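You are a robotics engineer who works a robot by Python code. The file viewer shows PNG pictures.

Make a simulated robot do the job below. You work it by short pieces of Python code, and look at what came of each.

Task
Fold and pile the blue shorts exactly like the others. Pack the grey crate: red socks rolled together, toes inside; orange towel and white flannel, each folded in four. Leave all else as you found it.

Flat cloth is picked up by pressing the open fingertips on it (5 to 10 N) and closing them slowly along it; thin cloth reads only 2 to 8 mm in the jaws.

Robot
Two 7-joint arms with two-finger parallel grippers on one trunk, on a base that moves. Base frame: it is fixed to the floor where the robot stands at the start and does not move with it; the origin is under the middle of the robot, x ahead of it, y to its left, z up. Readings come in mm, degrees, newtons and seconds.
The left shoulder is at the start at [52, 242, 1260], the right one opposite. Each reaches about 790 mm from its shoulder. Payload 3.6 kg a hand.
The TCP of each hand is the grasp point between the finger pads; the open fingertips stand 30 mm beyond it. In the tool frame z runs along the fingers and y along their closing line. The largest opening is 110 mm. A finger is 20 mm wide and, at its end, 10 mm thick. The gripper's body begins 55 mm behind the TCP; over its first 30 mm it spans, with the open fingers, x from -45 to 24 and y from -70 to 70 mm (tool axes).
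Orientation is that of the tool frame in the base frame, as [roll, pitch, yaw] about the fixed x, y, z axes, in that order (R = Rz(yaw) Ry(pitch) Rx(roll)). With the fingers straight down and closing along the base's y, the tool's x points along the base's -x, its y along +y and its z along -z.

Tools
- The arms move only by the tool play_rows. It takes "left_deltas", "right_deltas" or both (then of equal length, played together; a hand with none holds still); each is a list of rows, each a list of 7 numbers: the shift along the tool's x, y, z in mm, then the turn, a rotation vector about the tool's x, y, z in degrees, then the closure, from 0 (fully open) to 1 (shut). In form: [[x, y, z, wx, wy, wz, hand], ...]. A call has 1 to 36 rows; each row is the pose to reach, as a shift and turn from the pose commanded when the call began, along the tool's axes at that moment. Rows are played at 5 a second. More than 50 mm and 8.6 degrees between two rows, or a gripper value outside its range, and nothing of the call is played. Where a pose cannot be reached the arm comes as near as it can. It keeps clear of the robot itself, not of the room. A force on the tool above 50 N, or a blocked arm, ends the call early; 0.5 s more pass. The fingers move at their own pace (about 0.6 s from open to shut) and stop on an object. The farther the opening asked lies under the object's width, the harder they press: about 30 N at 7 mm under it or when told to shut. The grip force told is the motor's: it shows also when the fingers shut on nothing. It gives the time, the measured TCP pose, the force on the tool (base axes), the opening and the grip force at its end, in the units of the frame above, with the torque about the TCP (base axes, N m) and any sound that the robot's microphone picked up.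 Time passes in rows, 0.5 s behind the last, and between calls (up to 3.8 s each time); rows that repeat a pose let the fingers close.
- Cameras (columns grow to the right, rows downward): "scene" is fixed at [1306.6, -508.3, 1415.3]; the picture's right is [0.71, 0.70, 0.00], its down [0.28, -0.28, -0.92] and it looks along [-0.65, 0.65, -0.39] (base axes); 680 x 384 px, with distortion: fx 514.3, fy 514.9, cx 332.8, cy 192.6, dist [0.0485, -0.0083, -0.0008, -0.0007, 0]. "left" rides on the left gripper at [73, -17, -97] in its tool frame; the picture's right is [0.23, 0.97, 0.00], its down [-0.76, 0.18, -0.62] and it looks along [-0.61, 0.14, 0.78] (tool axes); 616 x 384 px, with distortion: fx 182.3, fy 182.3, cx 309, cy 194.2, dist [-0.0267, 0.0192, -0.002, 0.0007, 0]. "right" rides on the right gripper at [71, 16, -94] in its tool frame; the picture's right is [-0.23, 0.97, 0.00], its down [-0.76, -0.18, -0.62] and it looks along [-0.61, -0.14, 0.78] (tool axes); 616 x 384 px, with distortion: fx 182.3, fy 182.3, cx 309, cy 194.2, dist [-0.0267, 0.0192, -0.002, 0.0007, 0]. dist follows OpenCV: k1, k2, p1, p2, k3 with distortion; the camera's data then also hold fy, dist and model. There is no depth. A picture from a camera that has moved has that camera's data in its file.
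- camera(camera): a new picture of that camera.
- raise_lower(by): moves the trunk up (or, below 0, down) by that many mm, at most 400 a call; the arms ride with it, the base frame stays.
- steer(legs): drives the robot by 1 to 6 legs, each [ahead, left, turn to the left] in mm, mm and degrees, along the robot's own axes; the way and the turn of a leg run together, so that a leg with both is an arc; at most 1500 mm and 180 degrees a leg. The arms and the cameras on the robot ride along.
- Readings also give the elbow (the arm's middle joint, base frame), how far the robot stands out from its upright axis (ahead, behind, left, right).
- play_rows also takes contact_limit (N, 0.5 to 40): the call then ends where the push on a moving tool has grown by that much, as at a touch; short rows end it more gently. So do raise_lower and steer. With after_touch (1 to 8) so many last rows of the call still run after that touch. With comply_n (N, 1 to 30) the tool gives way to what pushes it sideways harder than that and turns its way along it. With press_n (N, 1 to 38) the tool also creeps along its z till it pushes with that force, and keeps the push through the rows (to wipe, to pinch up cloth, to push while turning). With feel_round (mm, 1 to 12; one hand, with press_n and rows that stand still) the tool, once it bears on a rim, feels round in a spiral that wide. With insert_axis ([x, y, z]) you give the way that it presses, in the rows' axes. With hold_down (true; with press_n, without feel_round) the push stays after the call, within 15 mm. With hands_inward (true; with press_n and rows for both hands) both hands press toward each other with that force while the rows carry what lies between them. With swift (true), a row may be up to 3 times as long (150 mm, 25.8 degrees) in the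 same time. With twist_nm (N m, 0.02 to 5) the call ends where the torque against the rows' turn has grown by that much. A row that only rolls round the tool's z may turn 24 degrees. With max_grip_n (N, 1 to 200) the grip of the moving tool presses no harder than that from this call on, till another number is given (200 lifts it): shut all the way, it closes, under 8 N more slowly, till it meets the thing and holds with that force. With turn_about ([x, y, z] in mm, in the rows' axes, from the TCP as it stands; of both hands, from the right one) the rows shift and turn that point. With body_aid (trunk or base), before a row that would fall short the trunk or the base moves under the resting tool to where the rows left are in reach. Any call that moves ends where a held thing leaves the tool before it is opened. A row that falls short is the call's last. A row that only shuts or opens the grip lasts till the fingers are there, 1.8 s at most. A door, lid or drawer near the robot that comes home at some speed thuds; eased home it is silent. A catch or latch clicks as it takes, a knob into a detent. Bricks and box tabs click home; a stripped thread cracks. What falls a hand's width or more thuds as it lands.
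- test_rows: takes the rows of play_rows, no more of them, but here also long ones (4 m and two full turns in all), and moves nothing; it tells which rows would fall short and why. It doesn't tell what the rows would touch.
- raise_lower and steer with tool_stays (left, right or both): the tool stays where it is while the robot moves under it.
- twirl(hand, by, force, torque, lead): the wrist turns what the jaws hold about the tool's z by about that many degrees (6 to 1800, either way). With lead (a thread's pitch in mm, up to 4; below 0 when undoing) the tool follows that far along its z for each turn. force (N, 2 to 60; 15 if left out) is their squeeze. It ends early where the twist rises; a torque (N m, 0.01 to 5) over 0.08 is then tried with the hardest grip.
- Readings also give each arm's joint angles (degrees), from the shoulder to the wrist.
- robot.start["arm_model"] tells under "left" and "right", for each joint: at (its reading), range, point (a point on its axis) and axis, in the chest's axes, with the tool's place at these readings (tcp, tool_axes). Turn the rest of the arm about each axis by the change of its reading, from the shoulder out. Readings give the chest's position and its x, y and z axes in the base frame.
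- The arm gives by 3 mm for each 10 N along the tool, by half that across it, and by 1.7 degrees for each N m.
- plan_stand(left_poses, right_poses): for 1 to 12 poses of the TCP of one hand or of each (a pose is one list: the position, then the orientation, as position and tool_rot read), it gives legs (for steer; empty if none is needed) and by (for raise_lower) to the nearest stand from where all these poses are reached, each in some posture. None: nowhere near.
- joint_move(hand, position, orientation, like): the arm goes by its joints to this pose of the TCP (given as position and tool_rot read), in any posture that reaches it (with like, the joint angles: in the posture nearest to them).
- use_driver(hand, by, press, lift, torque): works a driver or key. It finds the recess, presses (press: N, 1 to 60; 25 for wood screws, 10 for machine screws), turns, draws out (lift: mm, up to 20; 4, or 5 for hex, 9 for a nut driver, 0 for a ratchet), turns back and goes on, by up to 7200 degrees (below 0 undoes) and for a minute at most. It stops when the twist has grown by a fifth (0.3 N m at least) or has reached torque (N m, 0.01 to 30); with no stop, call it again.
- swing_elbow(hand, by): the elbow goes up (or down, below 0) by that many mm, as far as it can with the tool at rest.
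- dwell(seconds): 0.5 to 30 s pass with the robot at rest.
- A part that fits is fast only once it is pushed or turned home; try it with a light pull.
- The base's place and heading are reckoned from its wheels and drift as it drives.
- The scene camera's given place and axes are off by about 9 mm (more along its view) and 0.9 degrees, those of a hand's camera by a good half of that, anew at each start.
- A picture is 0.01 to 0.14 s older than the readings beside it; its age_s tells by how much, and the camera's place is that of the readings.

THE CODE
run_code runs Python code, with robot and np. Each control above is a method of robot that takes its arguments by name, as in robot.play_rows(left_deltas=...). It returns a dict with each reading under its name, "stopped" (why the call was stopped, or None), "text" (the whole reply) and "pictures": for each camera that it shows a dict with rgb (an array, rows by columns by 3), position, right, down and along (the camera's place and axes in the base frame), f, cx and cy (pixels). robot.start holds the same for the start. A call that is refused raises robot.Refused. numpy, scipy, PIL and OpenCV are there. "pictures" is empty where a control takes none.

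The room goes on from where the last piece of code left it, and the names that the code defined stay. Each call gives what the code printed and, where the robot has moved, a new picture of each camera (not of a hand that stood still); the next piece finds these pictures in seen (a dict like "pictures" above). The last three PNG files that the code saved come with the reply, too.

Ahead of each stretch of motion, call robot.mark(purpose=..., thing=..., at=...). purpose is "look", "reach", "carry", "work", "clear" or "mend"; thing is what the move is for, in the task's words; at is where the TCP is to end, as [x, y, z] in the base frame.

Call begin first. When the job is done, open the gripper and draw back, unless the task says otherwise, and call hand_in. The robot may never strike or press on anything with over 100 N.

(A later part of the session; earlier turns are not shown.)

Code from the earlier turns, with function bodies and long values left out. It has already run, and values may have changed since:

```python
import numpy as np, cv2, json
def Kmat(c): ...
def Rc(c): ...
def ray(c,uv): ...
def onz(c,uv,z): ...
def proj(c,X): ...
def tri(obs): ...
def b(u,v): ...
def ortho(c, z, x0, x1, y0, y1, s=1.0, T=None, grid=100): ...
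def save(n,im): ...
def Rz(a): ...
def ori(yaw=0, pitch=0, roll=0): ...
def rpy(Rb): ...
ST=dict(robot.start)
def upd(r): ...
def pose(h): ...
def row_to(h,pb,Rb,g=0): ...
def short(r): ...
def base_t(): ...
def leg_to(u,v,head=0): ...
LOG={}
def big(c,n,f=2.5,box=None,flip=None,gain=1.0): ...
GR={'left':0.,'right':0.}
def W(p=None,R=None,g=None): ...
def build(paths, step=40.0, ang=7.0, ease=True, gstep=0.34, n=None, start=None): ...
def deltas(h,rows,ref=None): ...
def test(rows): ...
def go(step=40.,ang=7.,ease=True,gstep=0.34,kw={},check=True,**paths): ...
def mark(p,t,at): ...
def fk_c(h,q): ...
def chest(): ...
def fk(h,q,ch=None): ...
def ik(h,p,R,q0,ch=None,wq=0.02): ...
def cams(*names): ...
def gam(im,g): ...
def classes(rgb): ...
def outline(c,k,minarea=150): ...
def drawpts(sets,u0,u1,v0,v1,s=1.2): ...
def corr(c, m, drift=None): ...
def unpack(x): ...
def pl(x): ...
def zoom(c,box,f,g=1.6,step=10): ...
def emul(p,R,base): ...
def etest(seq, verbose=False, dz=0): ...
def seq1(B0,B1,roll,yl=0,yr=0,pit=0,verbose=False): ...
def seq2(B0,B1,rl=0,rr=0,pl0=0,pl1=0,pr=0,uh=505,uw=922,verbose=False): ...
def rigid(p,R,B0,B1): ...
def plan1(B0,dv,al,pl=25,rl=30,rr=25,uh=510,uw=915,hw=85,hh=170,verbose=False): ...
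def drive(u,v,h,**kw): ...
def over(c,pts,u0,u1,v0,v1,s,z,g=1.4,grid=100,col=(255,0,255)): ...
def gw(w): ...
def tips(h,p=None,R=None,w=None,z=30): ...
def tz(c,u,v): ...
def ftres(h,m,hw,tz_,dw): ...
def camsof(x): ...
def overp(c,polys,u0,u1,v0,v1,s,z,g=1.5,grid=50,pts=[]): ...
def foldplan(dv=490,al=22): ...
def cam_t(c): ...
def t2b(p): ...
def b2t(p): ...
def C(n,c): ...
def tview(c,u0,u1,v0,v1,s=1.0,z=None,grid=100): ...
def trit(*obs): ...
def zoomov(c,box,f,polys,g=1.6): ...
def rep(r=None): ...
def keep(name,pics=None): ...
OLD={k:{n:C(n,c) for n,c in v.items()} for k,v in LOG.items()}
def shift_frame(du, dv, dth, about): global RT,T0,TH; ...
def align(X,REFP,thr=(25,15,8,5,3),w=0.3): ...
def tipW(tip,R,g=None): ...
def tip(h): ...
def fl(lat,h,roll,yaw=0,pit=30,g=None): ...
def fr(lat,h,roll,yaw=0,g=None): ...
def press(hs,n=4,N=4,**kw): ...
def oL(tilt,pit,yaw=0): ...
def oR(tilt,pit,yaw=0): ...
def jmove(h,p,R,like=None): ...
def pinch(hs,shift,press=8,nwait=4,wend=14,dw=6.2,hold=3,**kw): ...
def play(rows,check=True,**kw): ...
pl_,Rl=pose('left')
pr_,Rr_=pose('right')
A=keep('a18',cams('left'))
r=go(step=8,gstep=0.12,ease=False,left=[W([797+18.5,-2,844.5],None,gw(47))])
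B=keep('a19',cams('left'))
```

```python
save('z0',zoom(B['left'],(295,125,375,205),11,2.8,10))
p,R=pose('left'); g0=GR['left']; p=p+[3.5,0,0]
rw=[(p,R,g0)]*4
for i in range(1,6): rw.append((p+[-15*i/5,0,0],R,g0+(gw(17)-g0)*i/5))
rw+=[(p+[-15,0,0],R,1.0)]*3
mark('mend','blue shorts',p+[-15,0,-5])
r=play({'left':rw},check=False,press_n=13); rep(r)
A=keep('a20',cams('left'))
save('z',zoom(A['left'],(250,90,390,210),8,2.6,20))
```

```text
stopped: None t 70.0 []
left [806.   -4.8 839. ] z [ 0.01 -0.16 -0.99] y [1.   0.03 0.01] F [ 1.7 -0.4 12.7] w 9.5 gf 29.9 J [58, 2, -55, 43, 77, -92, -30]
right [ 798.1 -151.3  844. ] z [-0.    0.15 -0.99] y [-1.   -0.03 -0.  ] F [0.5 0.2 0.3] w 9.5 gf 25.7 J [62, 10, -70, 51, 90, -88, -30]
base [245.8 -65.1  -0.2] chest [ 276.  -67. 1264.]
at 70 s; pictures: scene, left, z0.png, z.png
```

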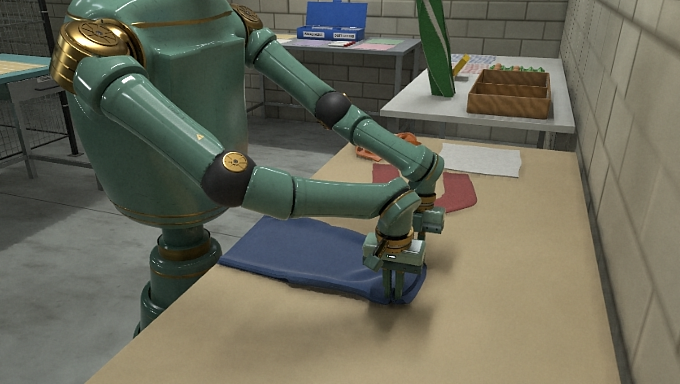

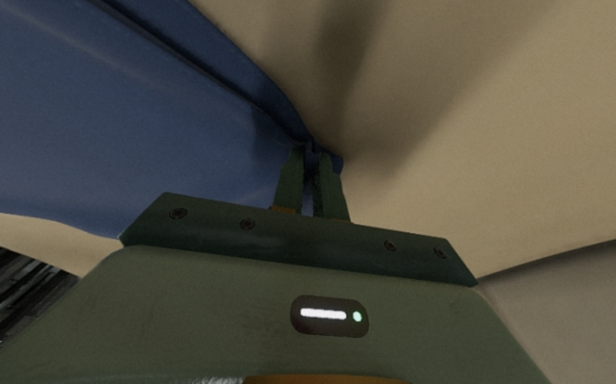

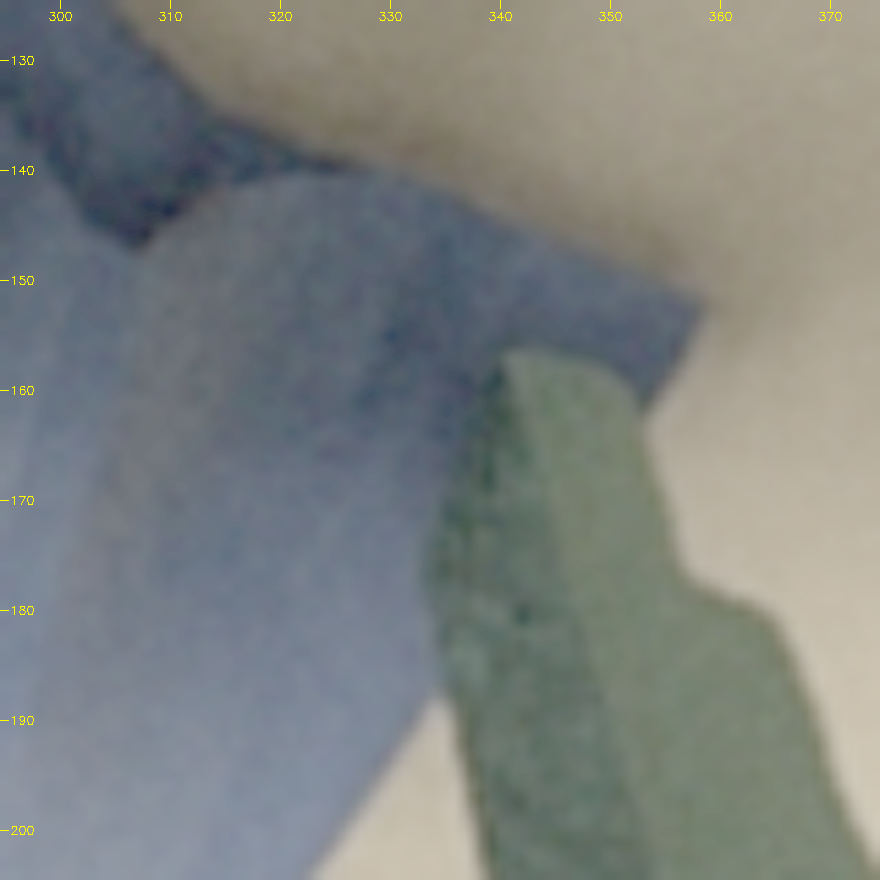

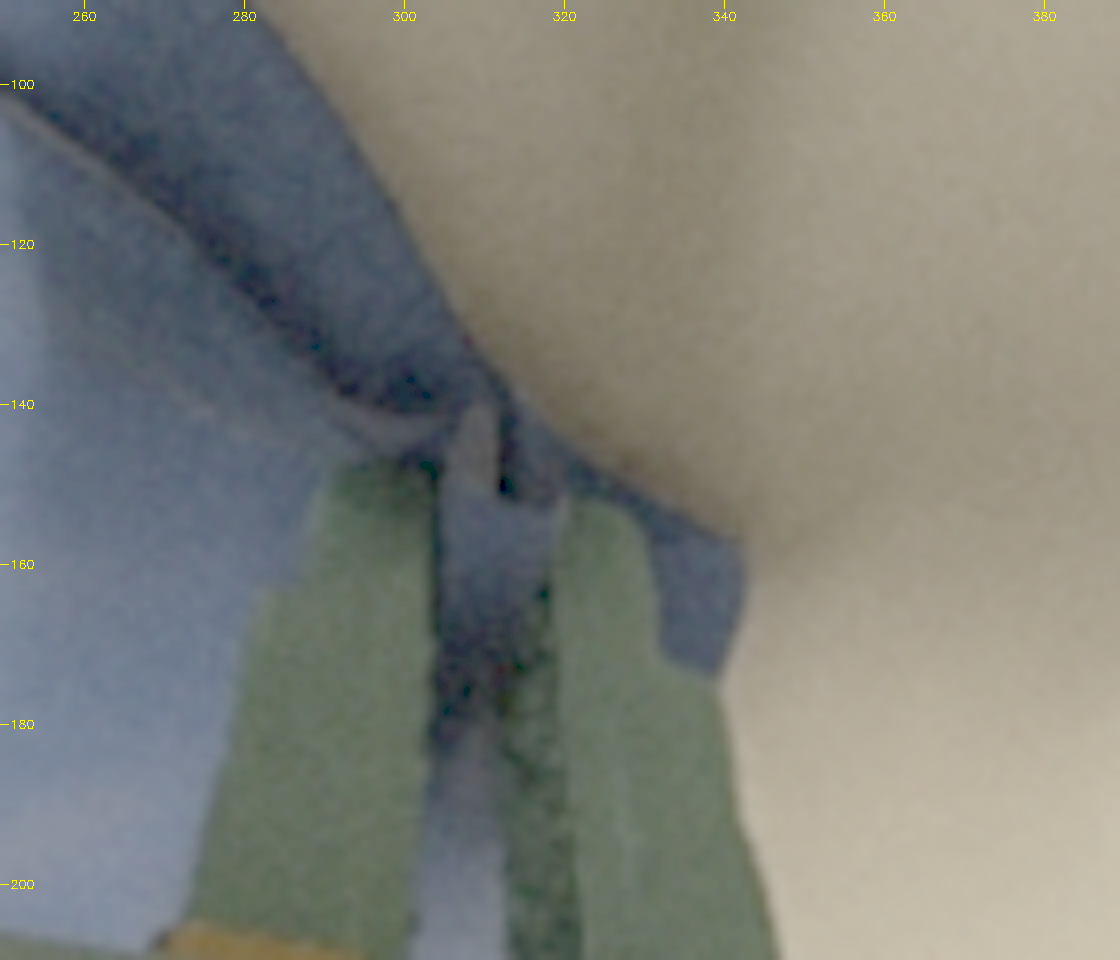

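```python
pl_,Rl=pose('left'); pr_,Rr_=pose('right')
mark('carry','blue shorts',[786,-151,885])
r=go(step=15,left=[W([790,-4,888])],right=[W([786,-151,885])]); rep(r)
A=keep('a21',cams('left','right','scene'))
save('z',np.hstack([zoom(A['left'],(240,60,400,220),4.7,2.4,20),zoom(A['right'],(220,70,380,230),4.7,1.9,20)]))
save('s',zoom(A['scene'],(300,200,470,330),7,1.9,20))
```

```text
stopped: None t 71.4 []
left [788.5  -3.3 881. ] z [ 0.01 -0.16 -0.99] y [1.   0.03 0.  ] F [ 0.4 -1.2 -0.2] w 6.5 gf 21.0 J [56, 8, -54, 61, 82, -104, -16]
right [ 786.8 -151.3  884.7] z [-0.    0.15 -0.99] y [-1.   -0.03 -0.  ] F [ 0.4  0.6 -0.4] w 9.5 gf 25.2 J [64, 15, -70, 64, 93, -96, -20]
base [245.8 -65.1  -0.2] chest [ 277.  -66. 1264.]
at 71 s; pictures: scene, right, left, z.png, s.png
```

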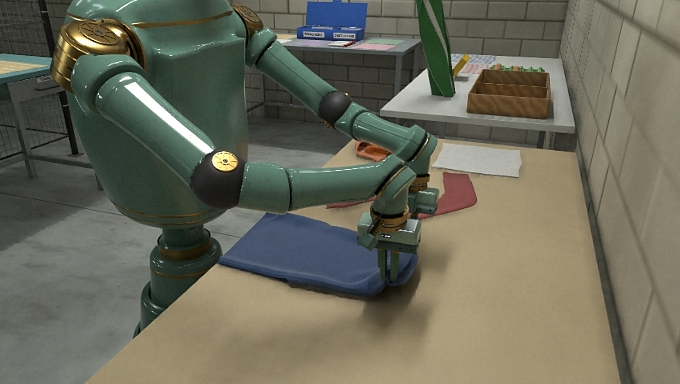

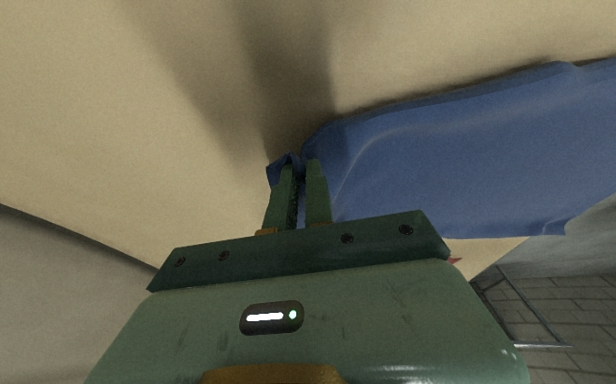

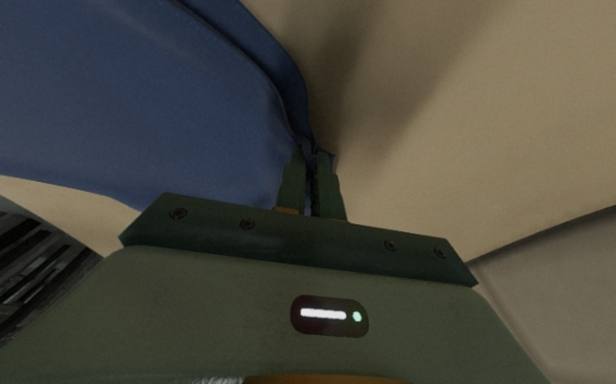

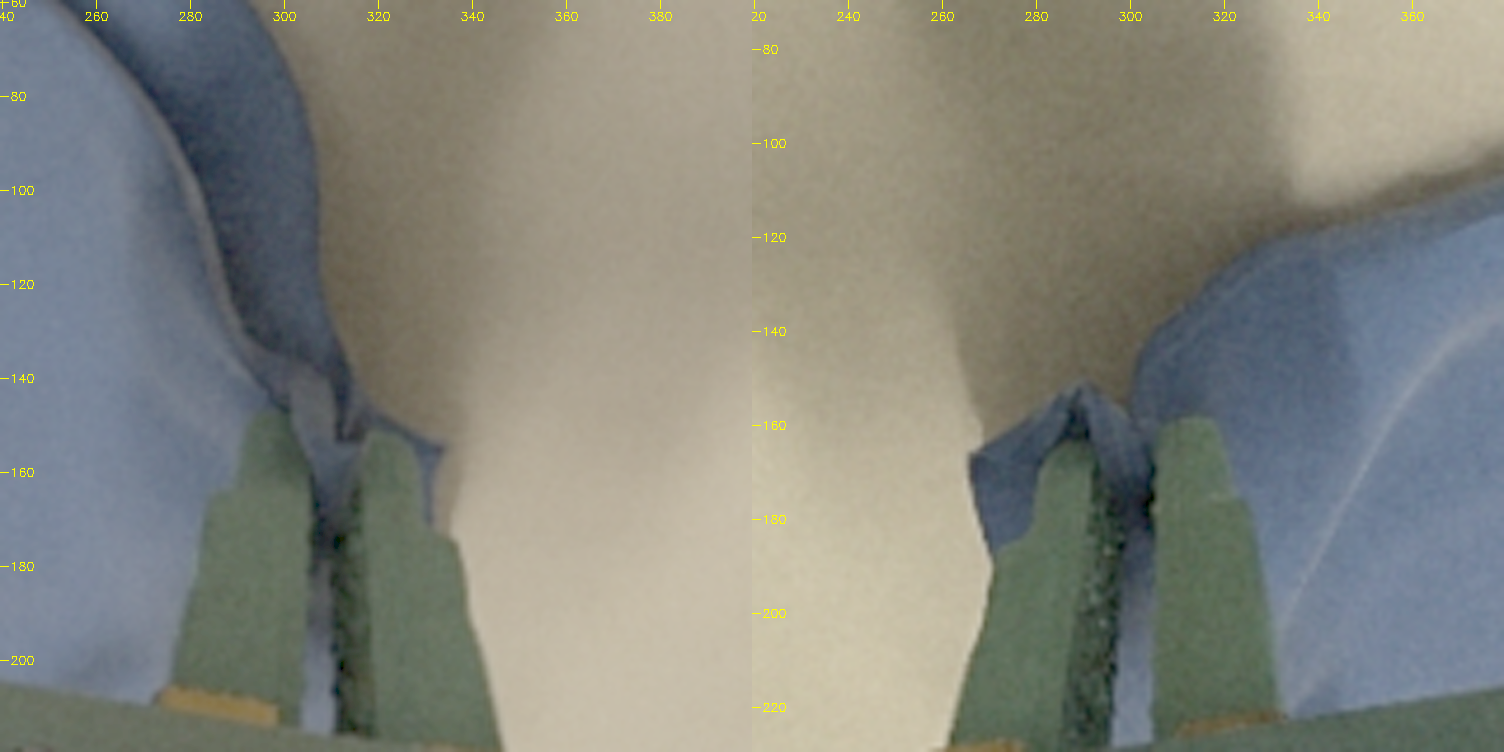

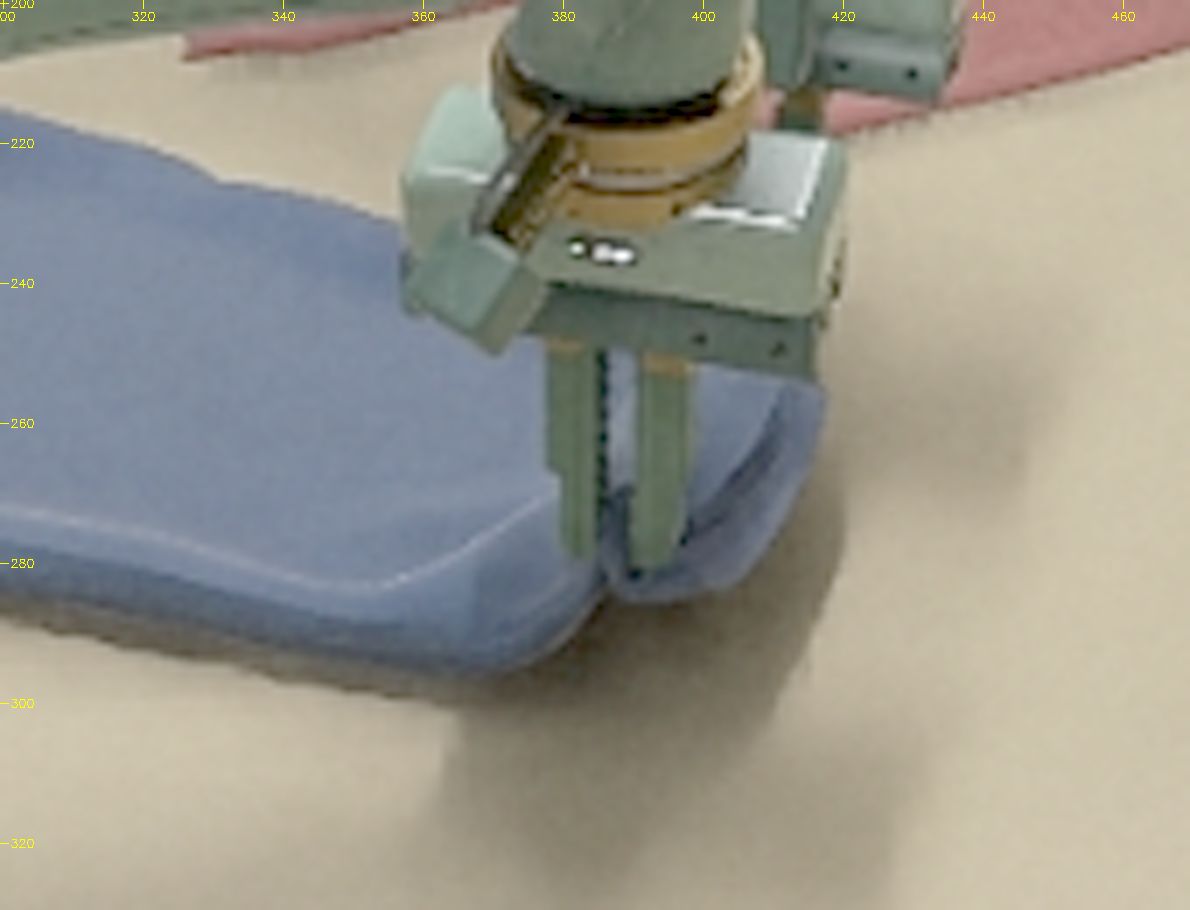

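```python
def two(u,z,pit,vl,vr,tl=9,dul=0,dzl=0,g=None,yaw=0): return dict(left=W([u+dul,vl,z+dzl],oL(tl,pit,yaw),g),right=W([u,vr,z],oR(tl,pit,yaw),g))
def seqW(L): return {h:[d[h] for d in L] for h in ('left','right')}
L=seqW([two(720,965,5,-2,-152),two(640,1080,12,-2,-152),two(618,1200,18,-2,-152),two(615,1325,24,-2,-152)])
print(test(build(L)))
B=base_t(); B3=(172,-825,0); dv=B3[1]-B[1]
print(etest([(B,{h:w[:2] for h,w in d.items()}) for d in [two(640,1080,12,-2,-152),two(615,1325,24,-2,-152)]]+[(B3,{h:w[:2] for h,w in two(u,z,p,-2+dv,-152+dv).items()}) for u,z,p in ((541,1275,24),(740,1085,24),(620,960,28),(520,865,30))]))
mark('carry','blue shorts',[615,-152,1325])
r=go(step=32,**L); rep(r)
```

```text
every row is in reach
every row is in reach
stopped: None t 75.2 []
left [ 614.5   -0.9 1324.9] z [ 0.4  -0.16 -0.9 ] y [ 0.91 -0.    0.4 ] F [-0.2 -0.4 -1.5] w 5.9 gf 19.7 J [115, 26, -63, 116, 148, -133, 50]
right [ 616.  -149.9 1325.7] z [ 0.4   0.15 -0.9 ] y [-0.92  0.   -0.4 ] F [ 0.2 -0.3 -1.1] w 9.7 gf 26.0 J [121, 32, -69, 117, 146, -124, 41]
base [245.8 -65.1  -0.2] chest [ 277.  -66. 1263.]
at 75 s; pictures: scene, right, left
```

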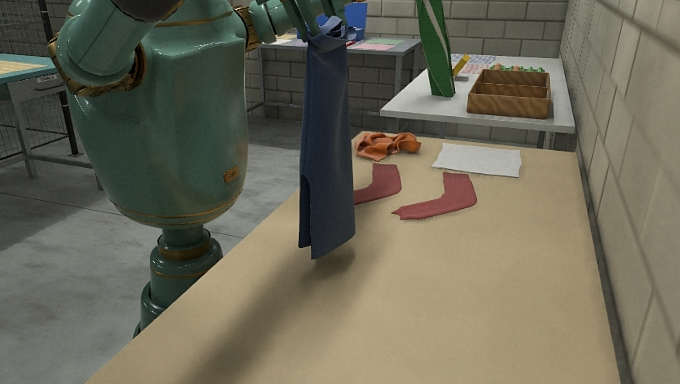

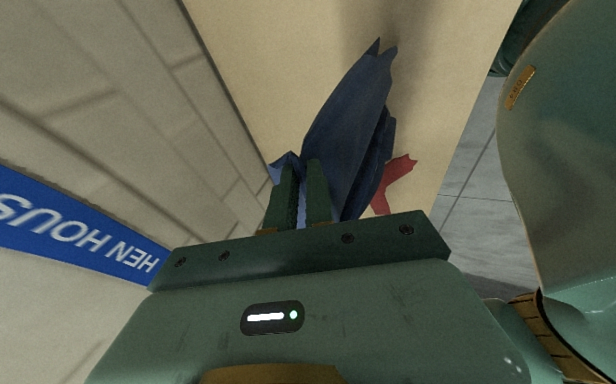

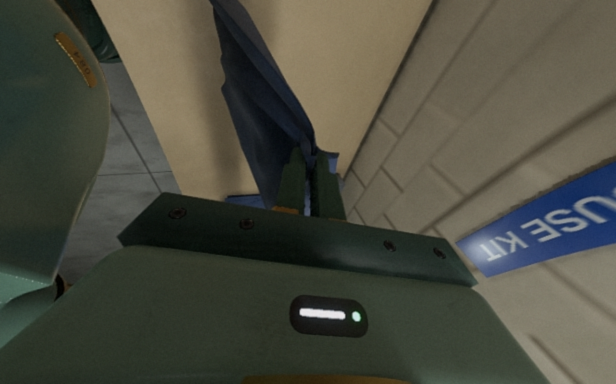

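```python
A=keep('a22')
save('s',zoom(A['scene'],(270,0,400,280),4,2.2,20))
save('z',np.hstack([zoom(A['left'],(190,0,360,210),4.5,2.4,20),zoom(A['right'],(260,20,430,230),4.5,2.2,20)]))
```

```text
at 75 s; pictures: s.png, z.png
```

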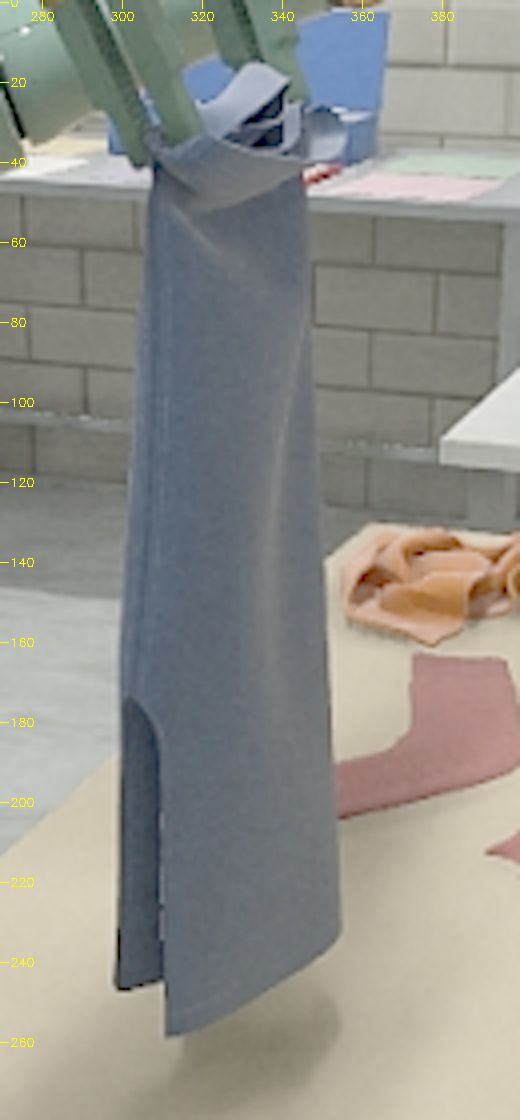

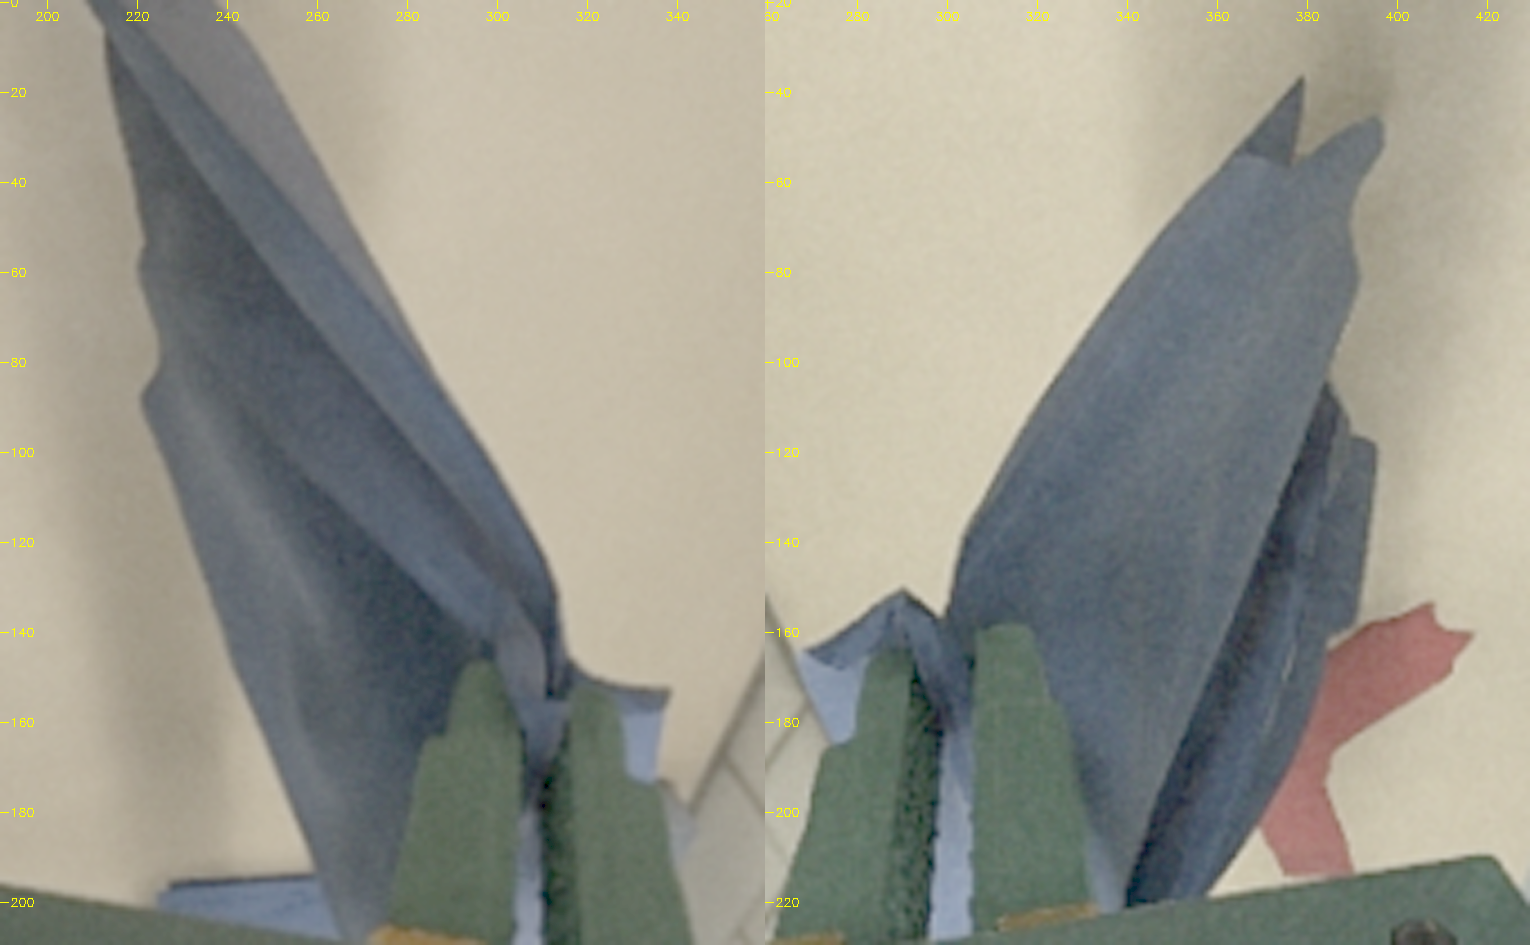

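```python
print('far(lower) leg inner hem',trit((A['scene'],(311,258.7)),(A['right'],(379,36))))
print('near(upper) leg inner hem',trit((A['scene'],(299,247)),(A['right'],(395.5,46))))
print('crotch',trit((A['scene'],(302,173.5)),(A['right'],(376,56))))
print('tips',tip('left'),tip('right'))
R1,R2,R3,R4=[OLD[k]['right'] for k in ('a1','a2','a3','a4')]
print('hem top',trit((R1,(86.5,192)),(R2,(351,106.3)),(R3,(540,41))))
print('hem 2nd',trit((R1,(101.5,193.5)),(R2,(364.5,106)),(R3,(564.3,30.3))))
print('waist L',trit((R2,(275.5,109)),(R3,(433.7,84))),'waist R',trit((R2,(203,169)),(R3,(343.5,174))))
print('fold L',trit((R1,(153,252.5)),(R3,(580,138))))
print(onz(R2,[(240,201),(275,231),(330,223),(380,198)],826).round(0),onz(R1,[(63,266.5),(30,253),(0,241)],827).round(0))
```

```text
far(lower) leg inner hem (array([ 627.1, -154.1,  864. ]), [[0.8, -0.2], [0.7, -0.7]])
near(upper) leg inner hem (array([ 591.5, -132.6,  872.3]), [[0.7, -0.2], [0.7, -0.6]])
crotch (array([ 609.6, -159.4, 1045.8]), [[-1.2, 0.3], [-1.5, 1.2]])
tips [ 626.48404873   -5.5892349  1297.79495286] [ 627.98913031 -145.30615917 1298.56035312]
hem top (array([ 538.6, -627.2,  819.6]), [[1.2, 1.3], [-1.3, -0.7], [0.8, -1.4]])
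hem 2nd (array([ 550.5, -609.1,  816.9]), [[1.3, 2.2], [-1.5, -1.2], [0.2, -1.9]])
waist L (array([ 474.5, -727.1,  818.2]), [[0.0, -0.3], [-0.0, 0.3]]) waist R (array([ 474.7, -925.7,  813.4]), [[0.0, -0.4], [0.1, 0.4]])
fold L (array([ 734.1, -641.5,  827.4]), [[-0.2, 0.9], [-1.6, -0.9]])
[[ 572. -918.  826.]
 [ 693. -922.  826.]
 [ 748. -790.  826.]
 [ 742. -659.  826.]] [[ 734. -914.  827.]
 [ 664. -914.  827.]
 [ 613. -911.  827.]]
at 75 s; pictures: none, as the robot has not moved
```

```python
print('next table corner',trit((R2,(111,202)),(R3,(252,223))),'teal foot',onz(R2,[(100,247),(134,262)],780).round(0))
print('elbow',b2t(ST['right_elbow']),ST['stands out'])
save('z',zoom(R2,(0,180,200,384),5,1.5,20))
```

```text
next table corner (array([  396.9, -1217.2,   785.9]), [[0.2, -3.6], [0.7, 3.1]]) teal foot [[  465. -1491.   780.]
 [  569. -1501.   780.]]
elbow [ 542.60362967 -449.59194444 1394.        ] [400.0, 310.0, 420.0, 450.0]
at 75 s; pictures: z.png
```

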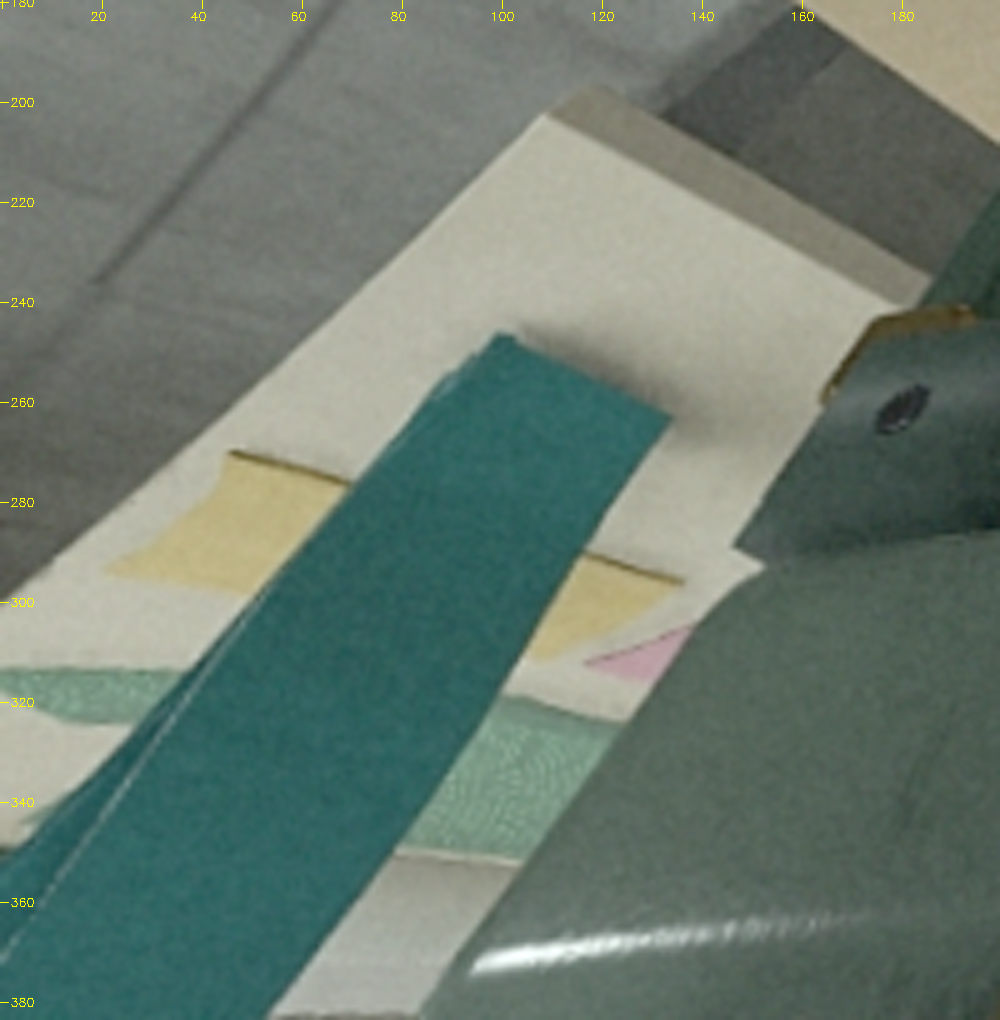

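```python
mark('carry','blue shorts',[530,-902,1325])
r=drive(160,-815,0); rep(r)
```

```text
leg [ -84.5 -750.1    0.2]
stopped: None t 80.5 []
left [ 534.7 -747.5 1324.6] z [ 0.4  -0.16 -0.9 ] y [ 0.91 -0.01  0.4 ] F [-0.4 -0.1 -1.1] w 5.9 gf 20.3 J [115, 26, -63, 116, 148, -133, 50]
right [ 535.3 -896.6 1325. ] z [ 0.4   0.15 -0.9 ] y [-0.92  0.01 -0.4 ] F [ 0.5 -0.4 -1.1] w 9.7 gf 25.9 J [121, 32, -69, 117, 146, -124, 41]
base [ 159.9 -814.    -0.5] chest [ 197. -810. 1263.]
at 81 s; pictures: scene, right, left
```

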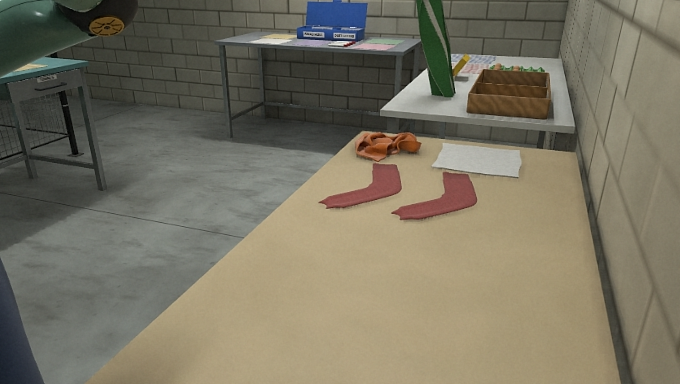

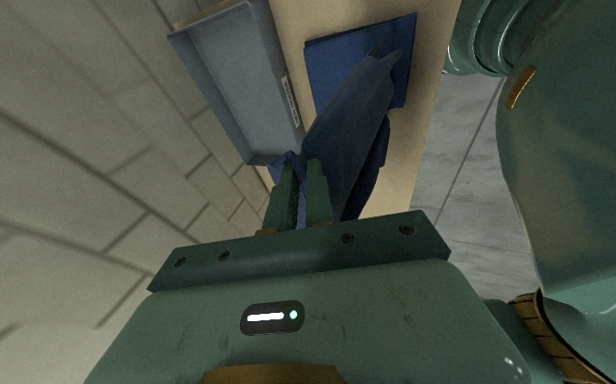

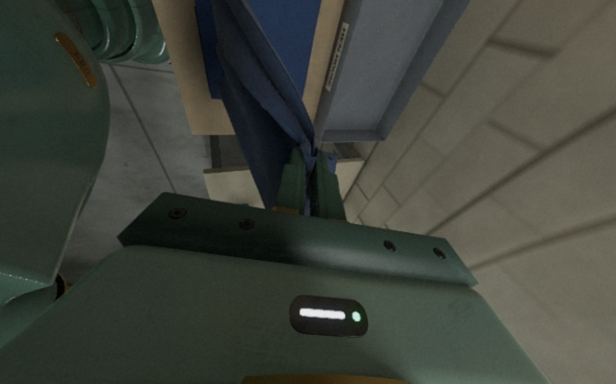

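```python
A=keep('a23')
PILE=np.array([(474.5,-727,818),(474.7,-924,814),(740,-918,826),(738,-645,827),(551,-609,817),(539,-627,820),(539,-705,822)])
save('r',np.hstack([overp(A['right'],[(PILE,(255,255,0))],380,1180,-1060,-540,1.4,820,1.9,50),overp(A['left'],[(PILE,(255,255,0))],380,1180,-1060,-540,1.4,820,2.1,50)]))
save('z',zoom(A['right'],(280,0,440,180),6,2.2,10))
```

```text
at 81 s; pictures: r.png, z.png
```

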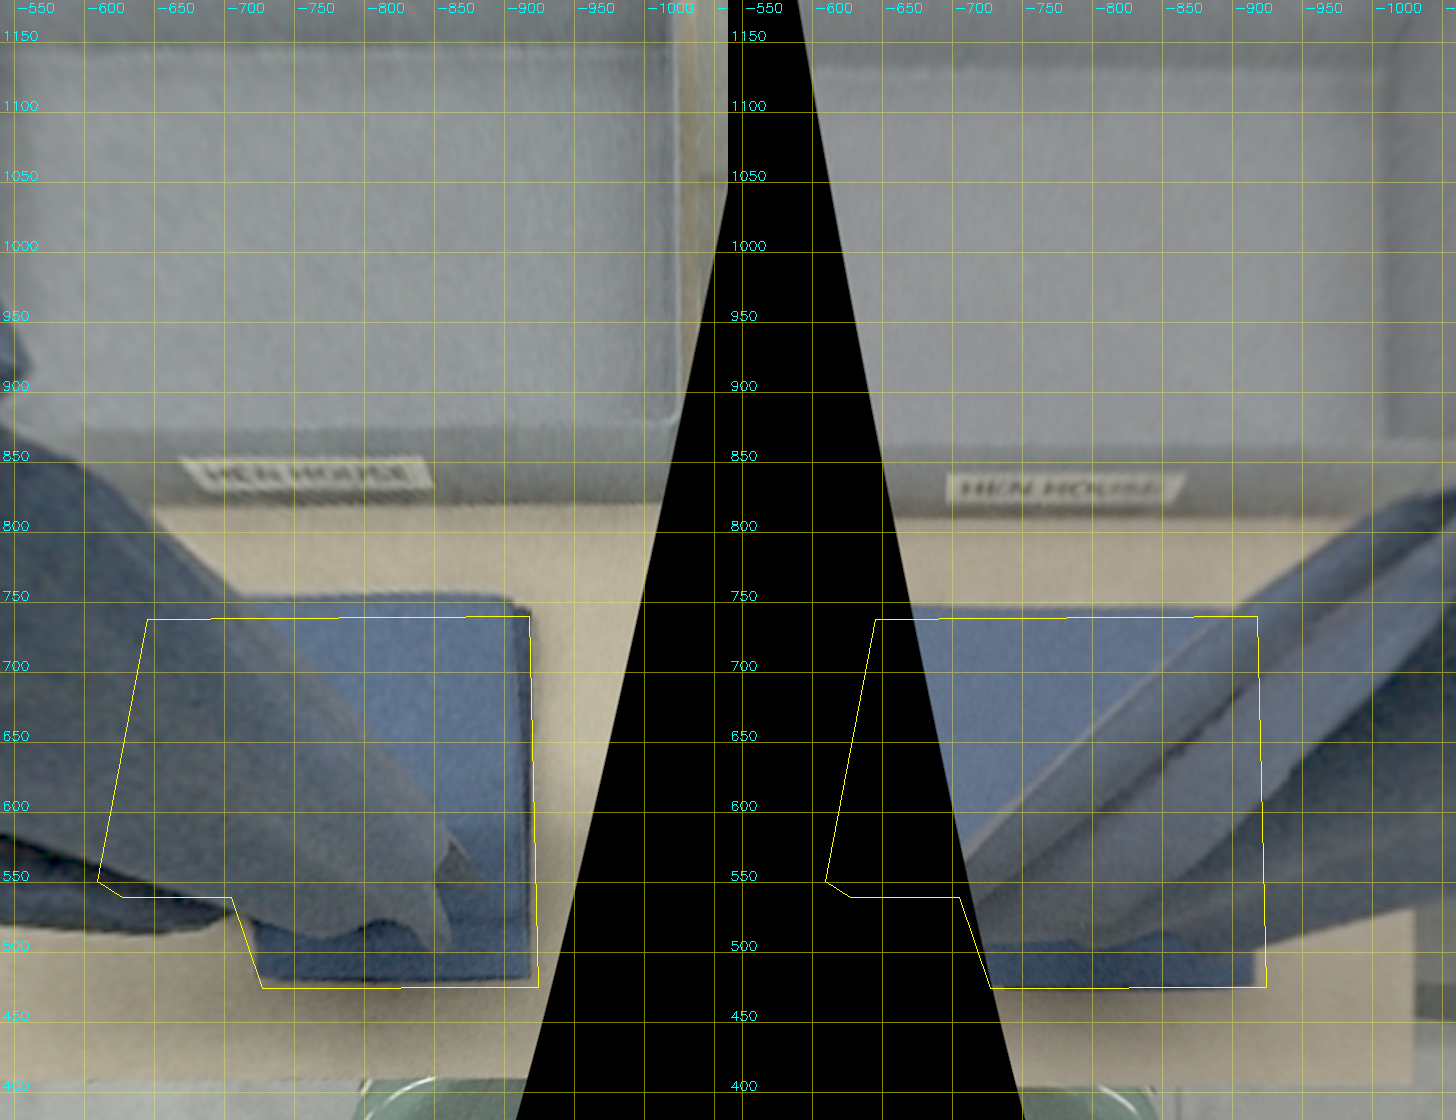

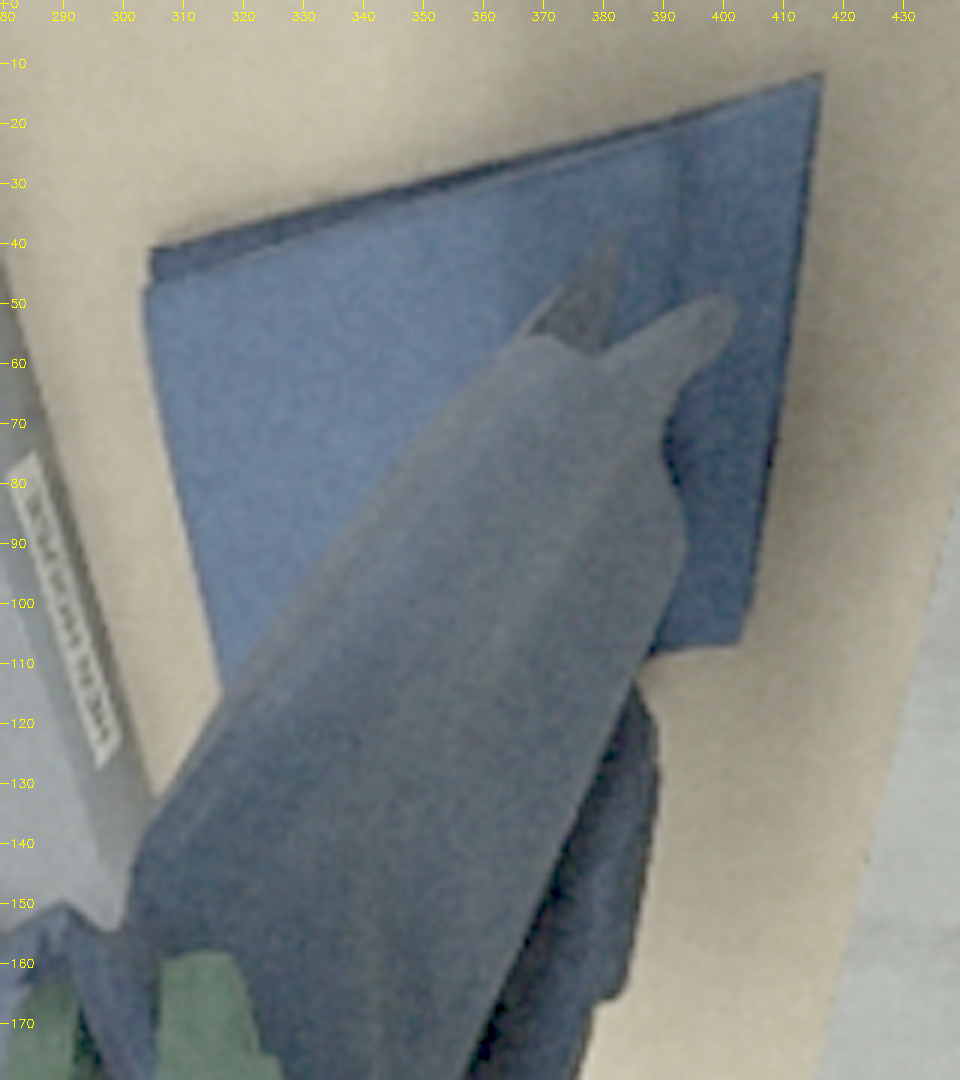

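```python
shift_frame(-6,-7,0,[600,-800]); print(tip('left'),tip('right'))
VL,VR=-757.,-897.
def twot(u,z,pit,tl=9,g=None,dul=0,dv=0,dzl=0): return dict(left=tipW([u+dul,VL+dv,z+dzl],oL(tl,pit),g),right=tipW([u,VR+dv,z],oR(tl,pit),g))
L=seqW([twot(536,1272,24),twot(563,1243,24),twot(622,1187,24),twot(690,1120,24),twot(745,1066,24)])
mark('carry','blue shorts',L['right'][-1][0])
r=go(step=18,**L); rep(r)
A=keep('a24',cams('left','right'))
save('r',np.hstack([overp(A['right'],[(PILE,(255,255,0))],420,820,-980,-560,1.8,831,1.9,50),overp(A['left'],[(PILE,(255,255,0))],420,820,-980,-560,1.8,829,2.1,50)]))
```

```text
[ 540.59413402 -759.34500073 1297.50181121] [ 541.32250145 -899.17801111 1297.86035312]
stopped: None t 85.9 []
left [ 732.5 -752.7 1093.8] z [ 0.4  -0.15 -0.9 ] y [0.91 0.   0.4 ] F [-0.4 -0.9 -0.6] w 5.9 gf 19.6 J [68, 15, -50, 89, 87, -121, 2]
right [ 732.7 -902.6 1093. ] z [ 0.4   0.15 -0.9 ] y [-0.92 -0.   -0.4 ] F [ 0.3 -0.  -0.7] w 9.7 gf 25.5 J [78, 23, -65, 90, 92, -106, 0]
base [ 153.8 -820.8   -0.5] chest [ 191. -818. 1262.]
at 86 s; pictures: scene, right, left, r.png
```

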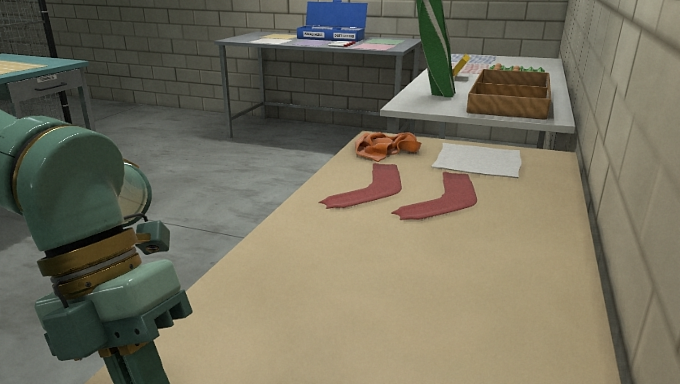

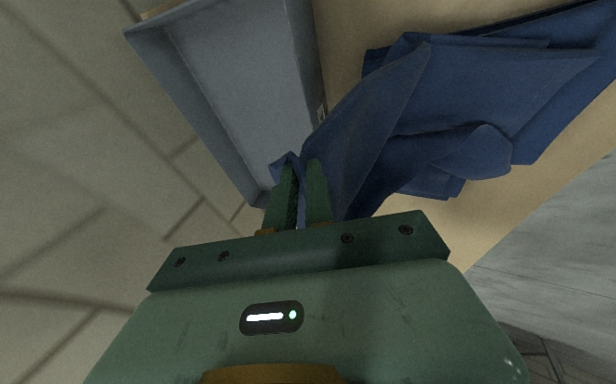

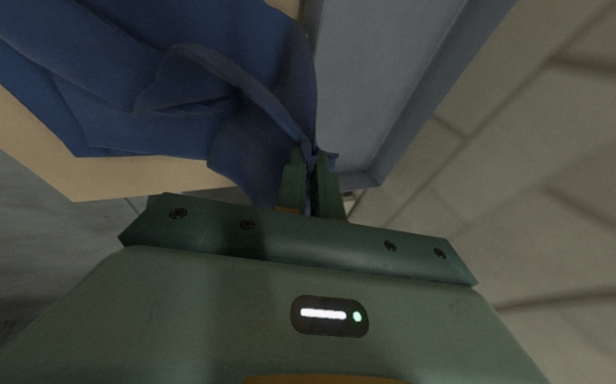

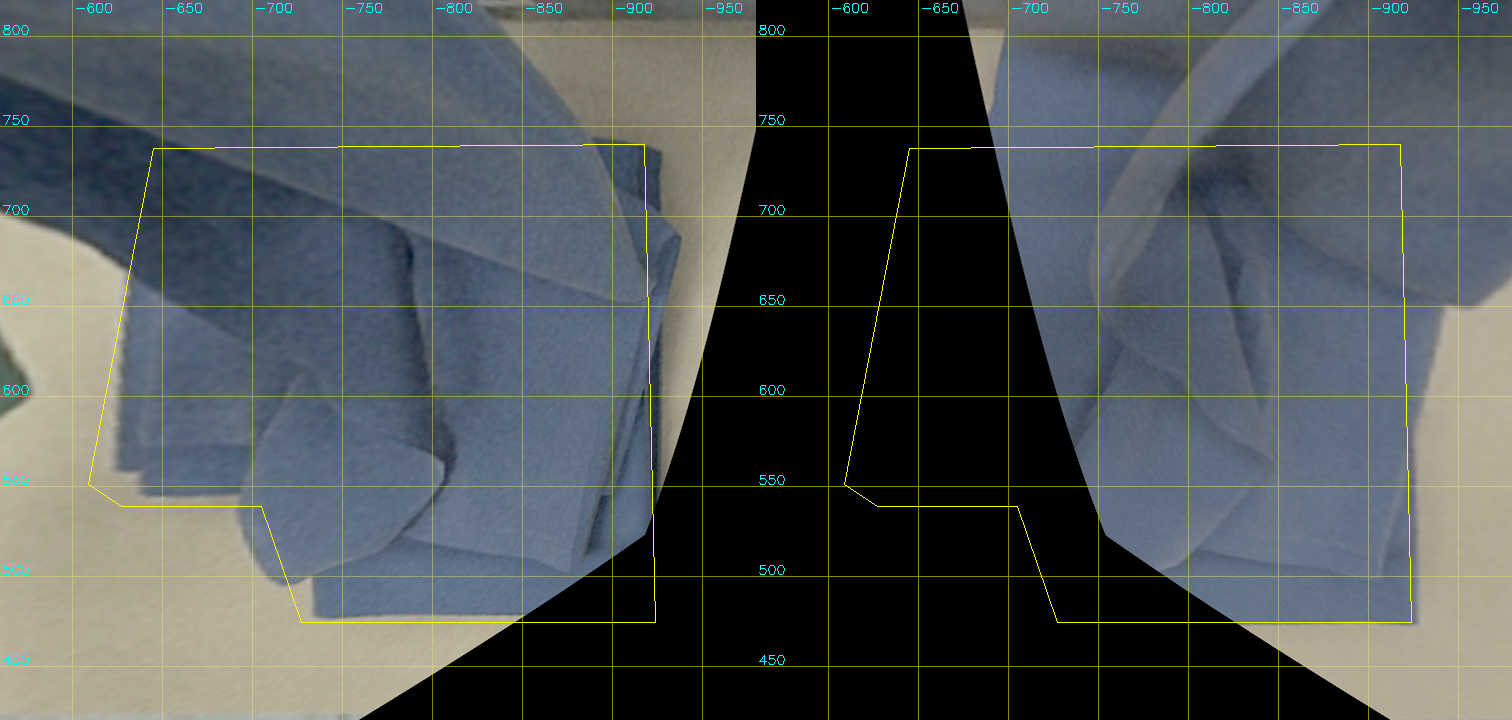

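```python
save('z',zoom(A['right'],(290,0,616,230),4.6,2.2,20))
save('z2',zoom(A['left'],(0,0,340,220),4.5,2.4,20))
```

```text
at 86 s; pictures: z.png, z2.png
```

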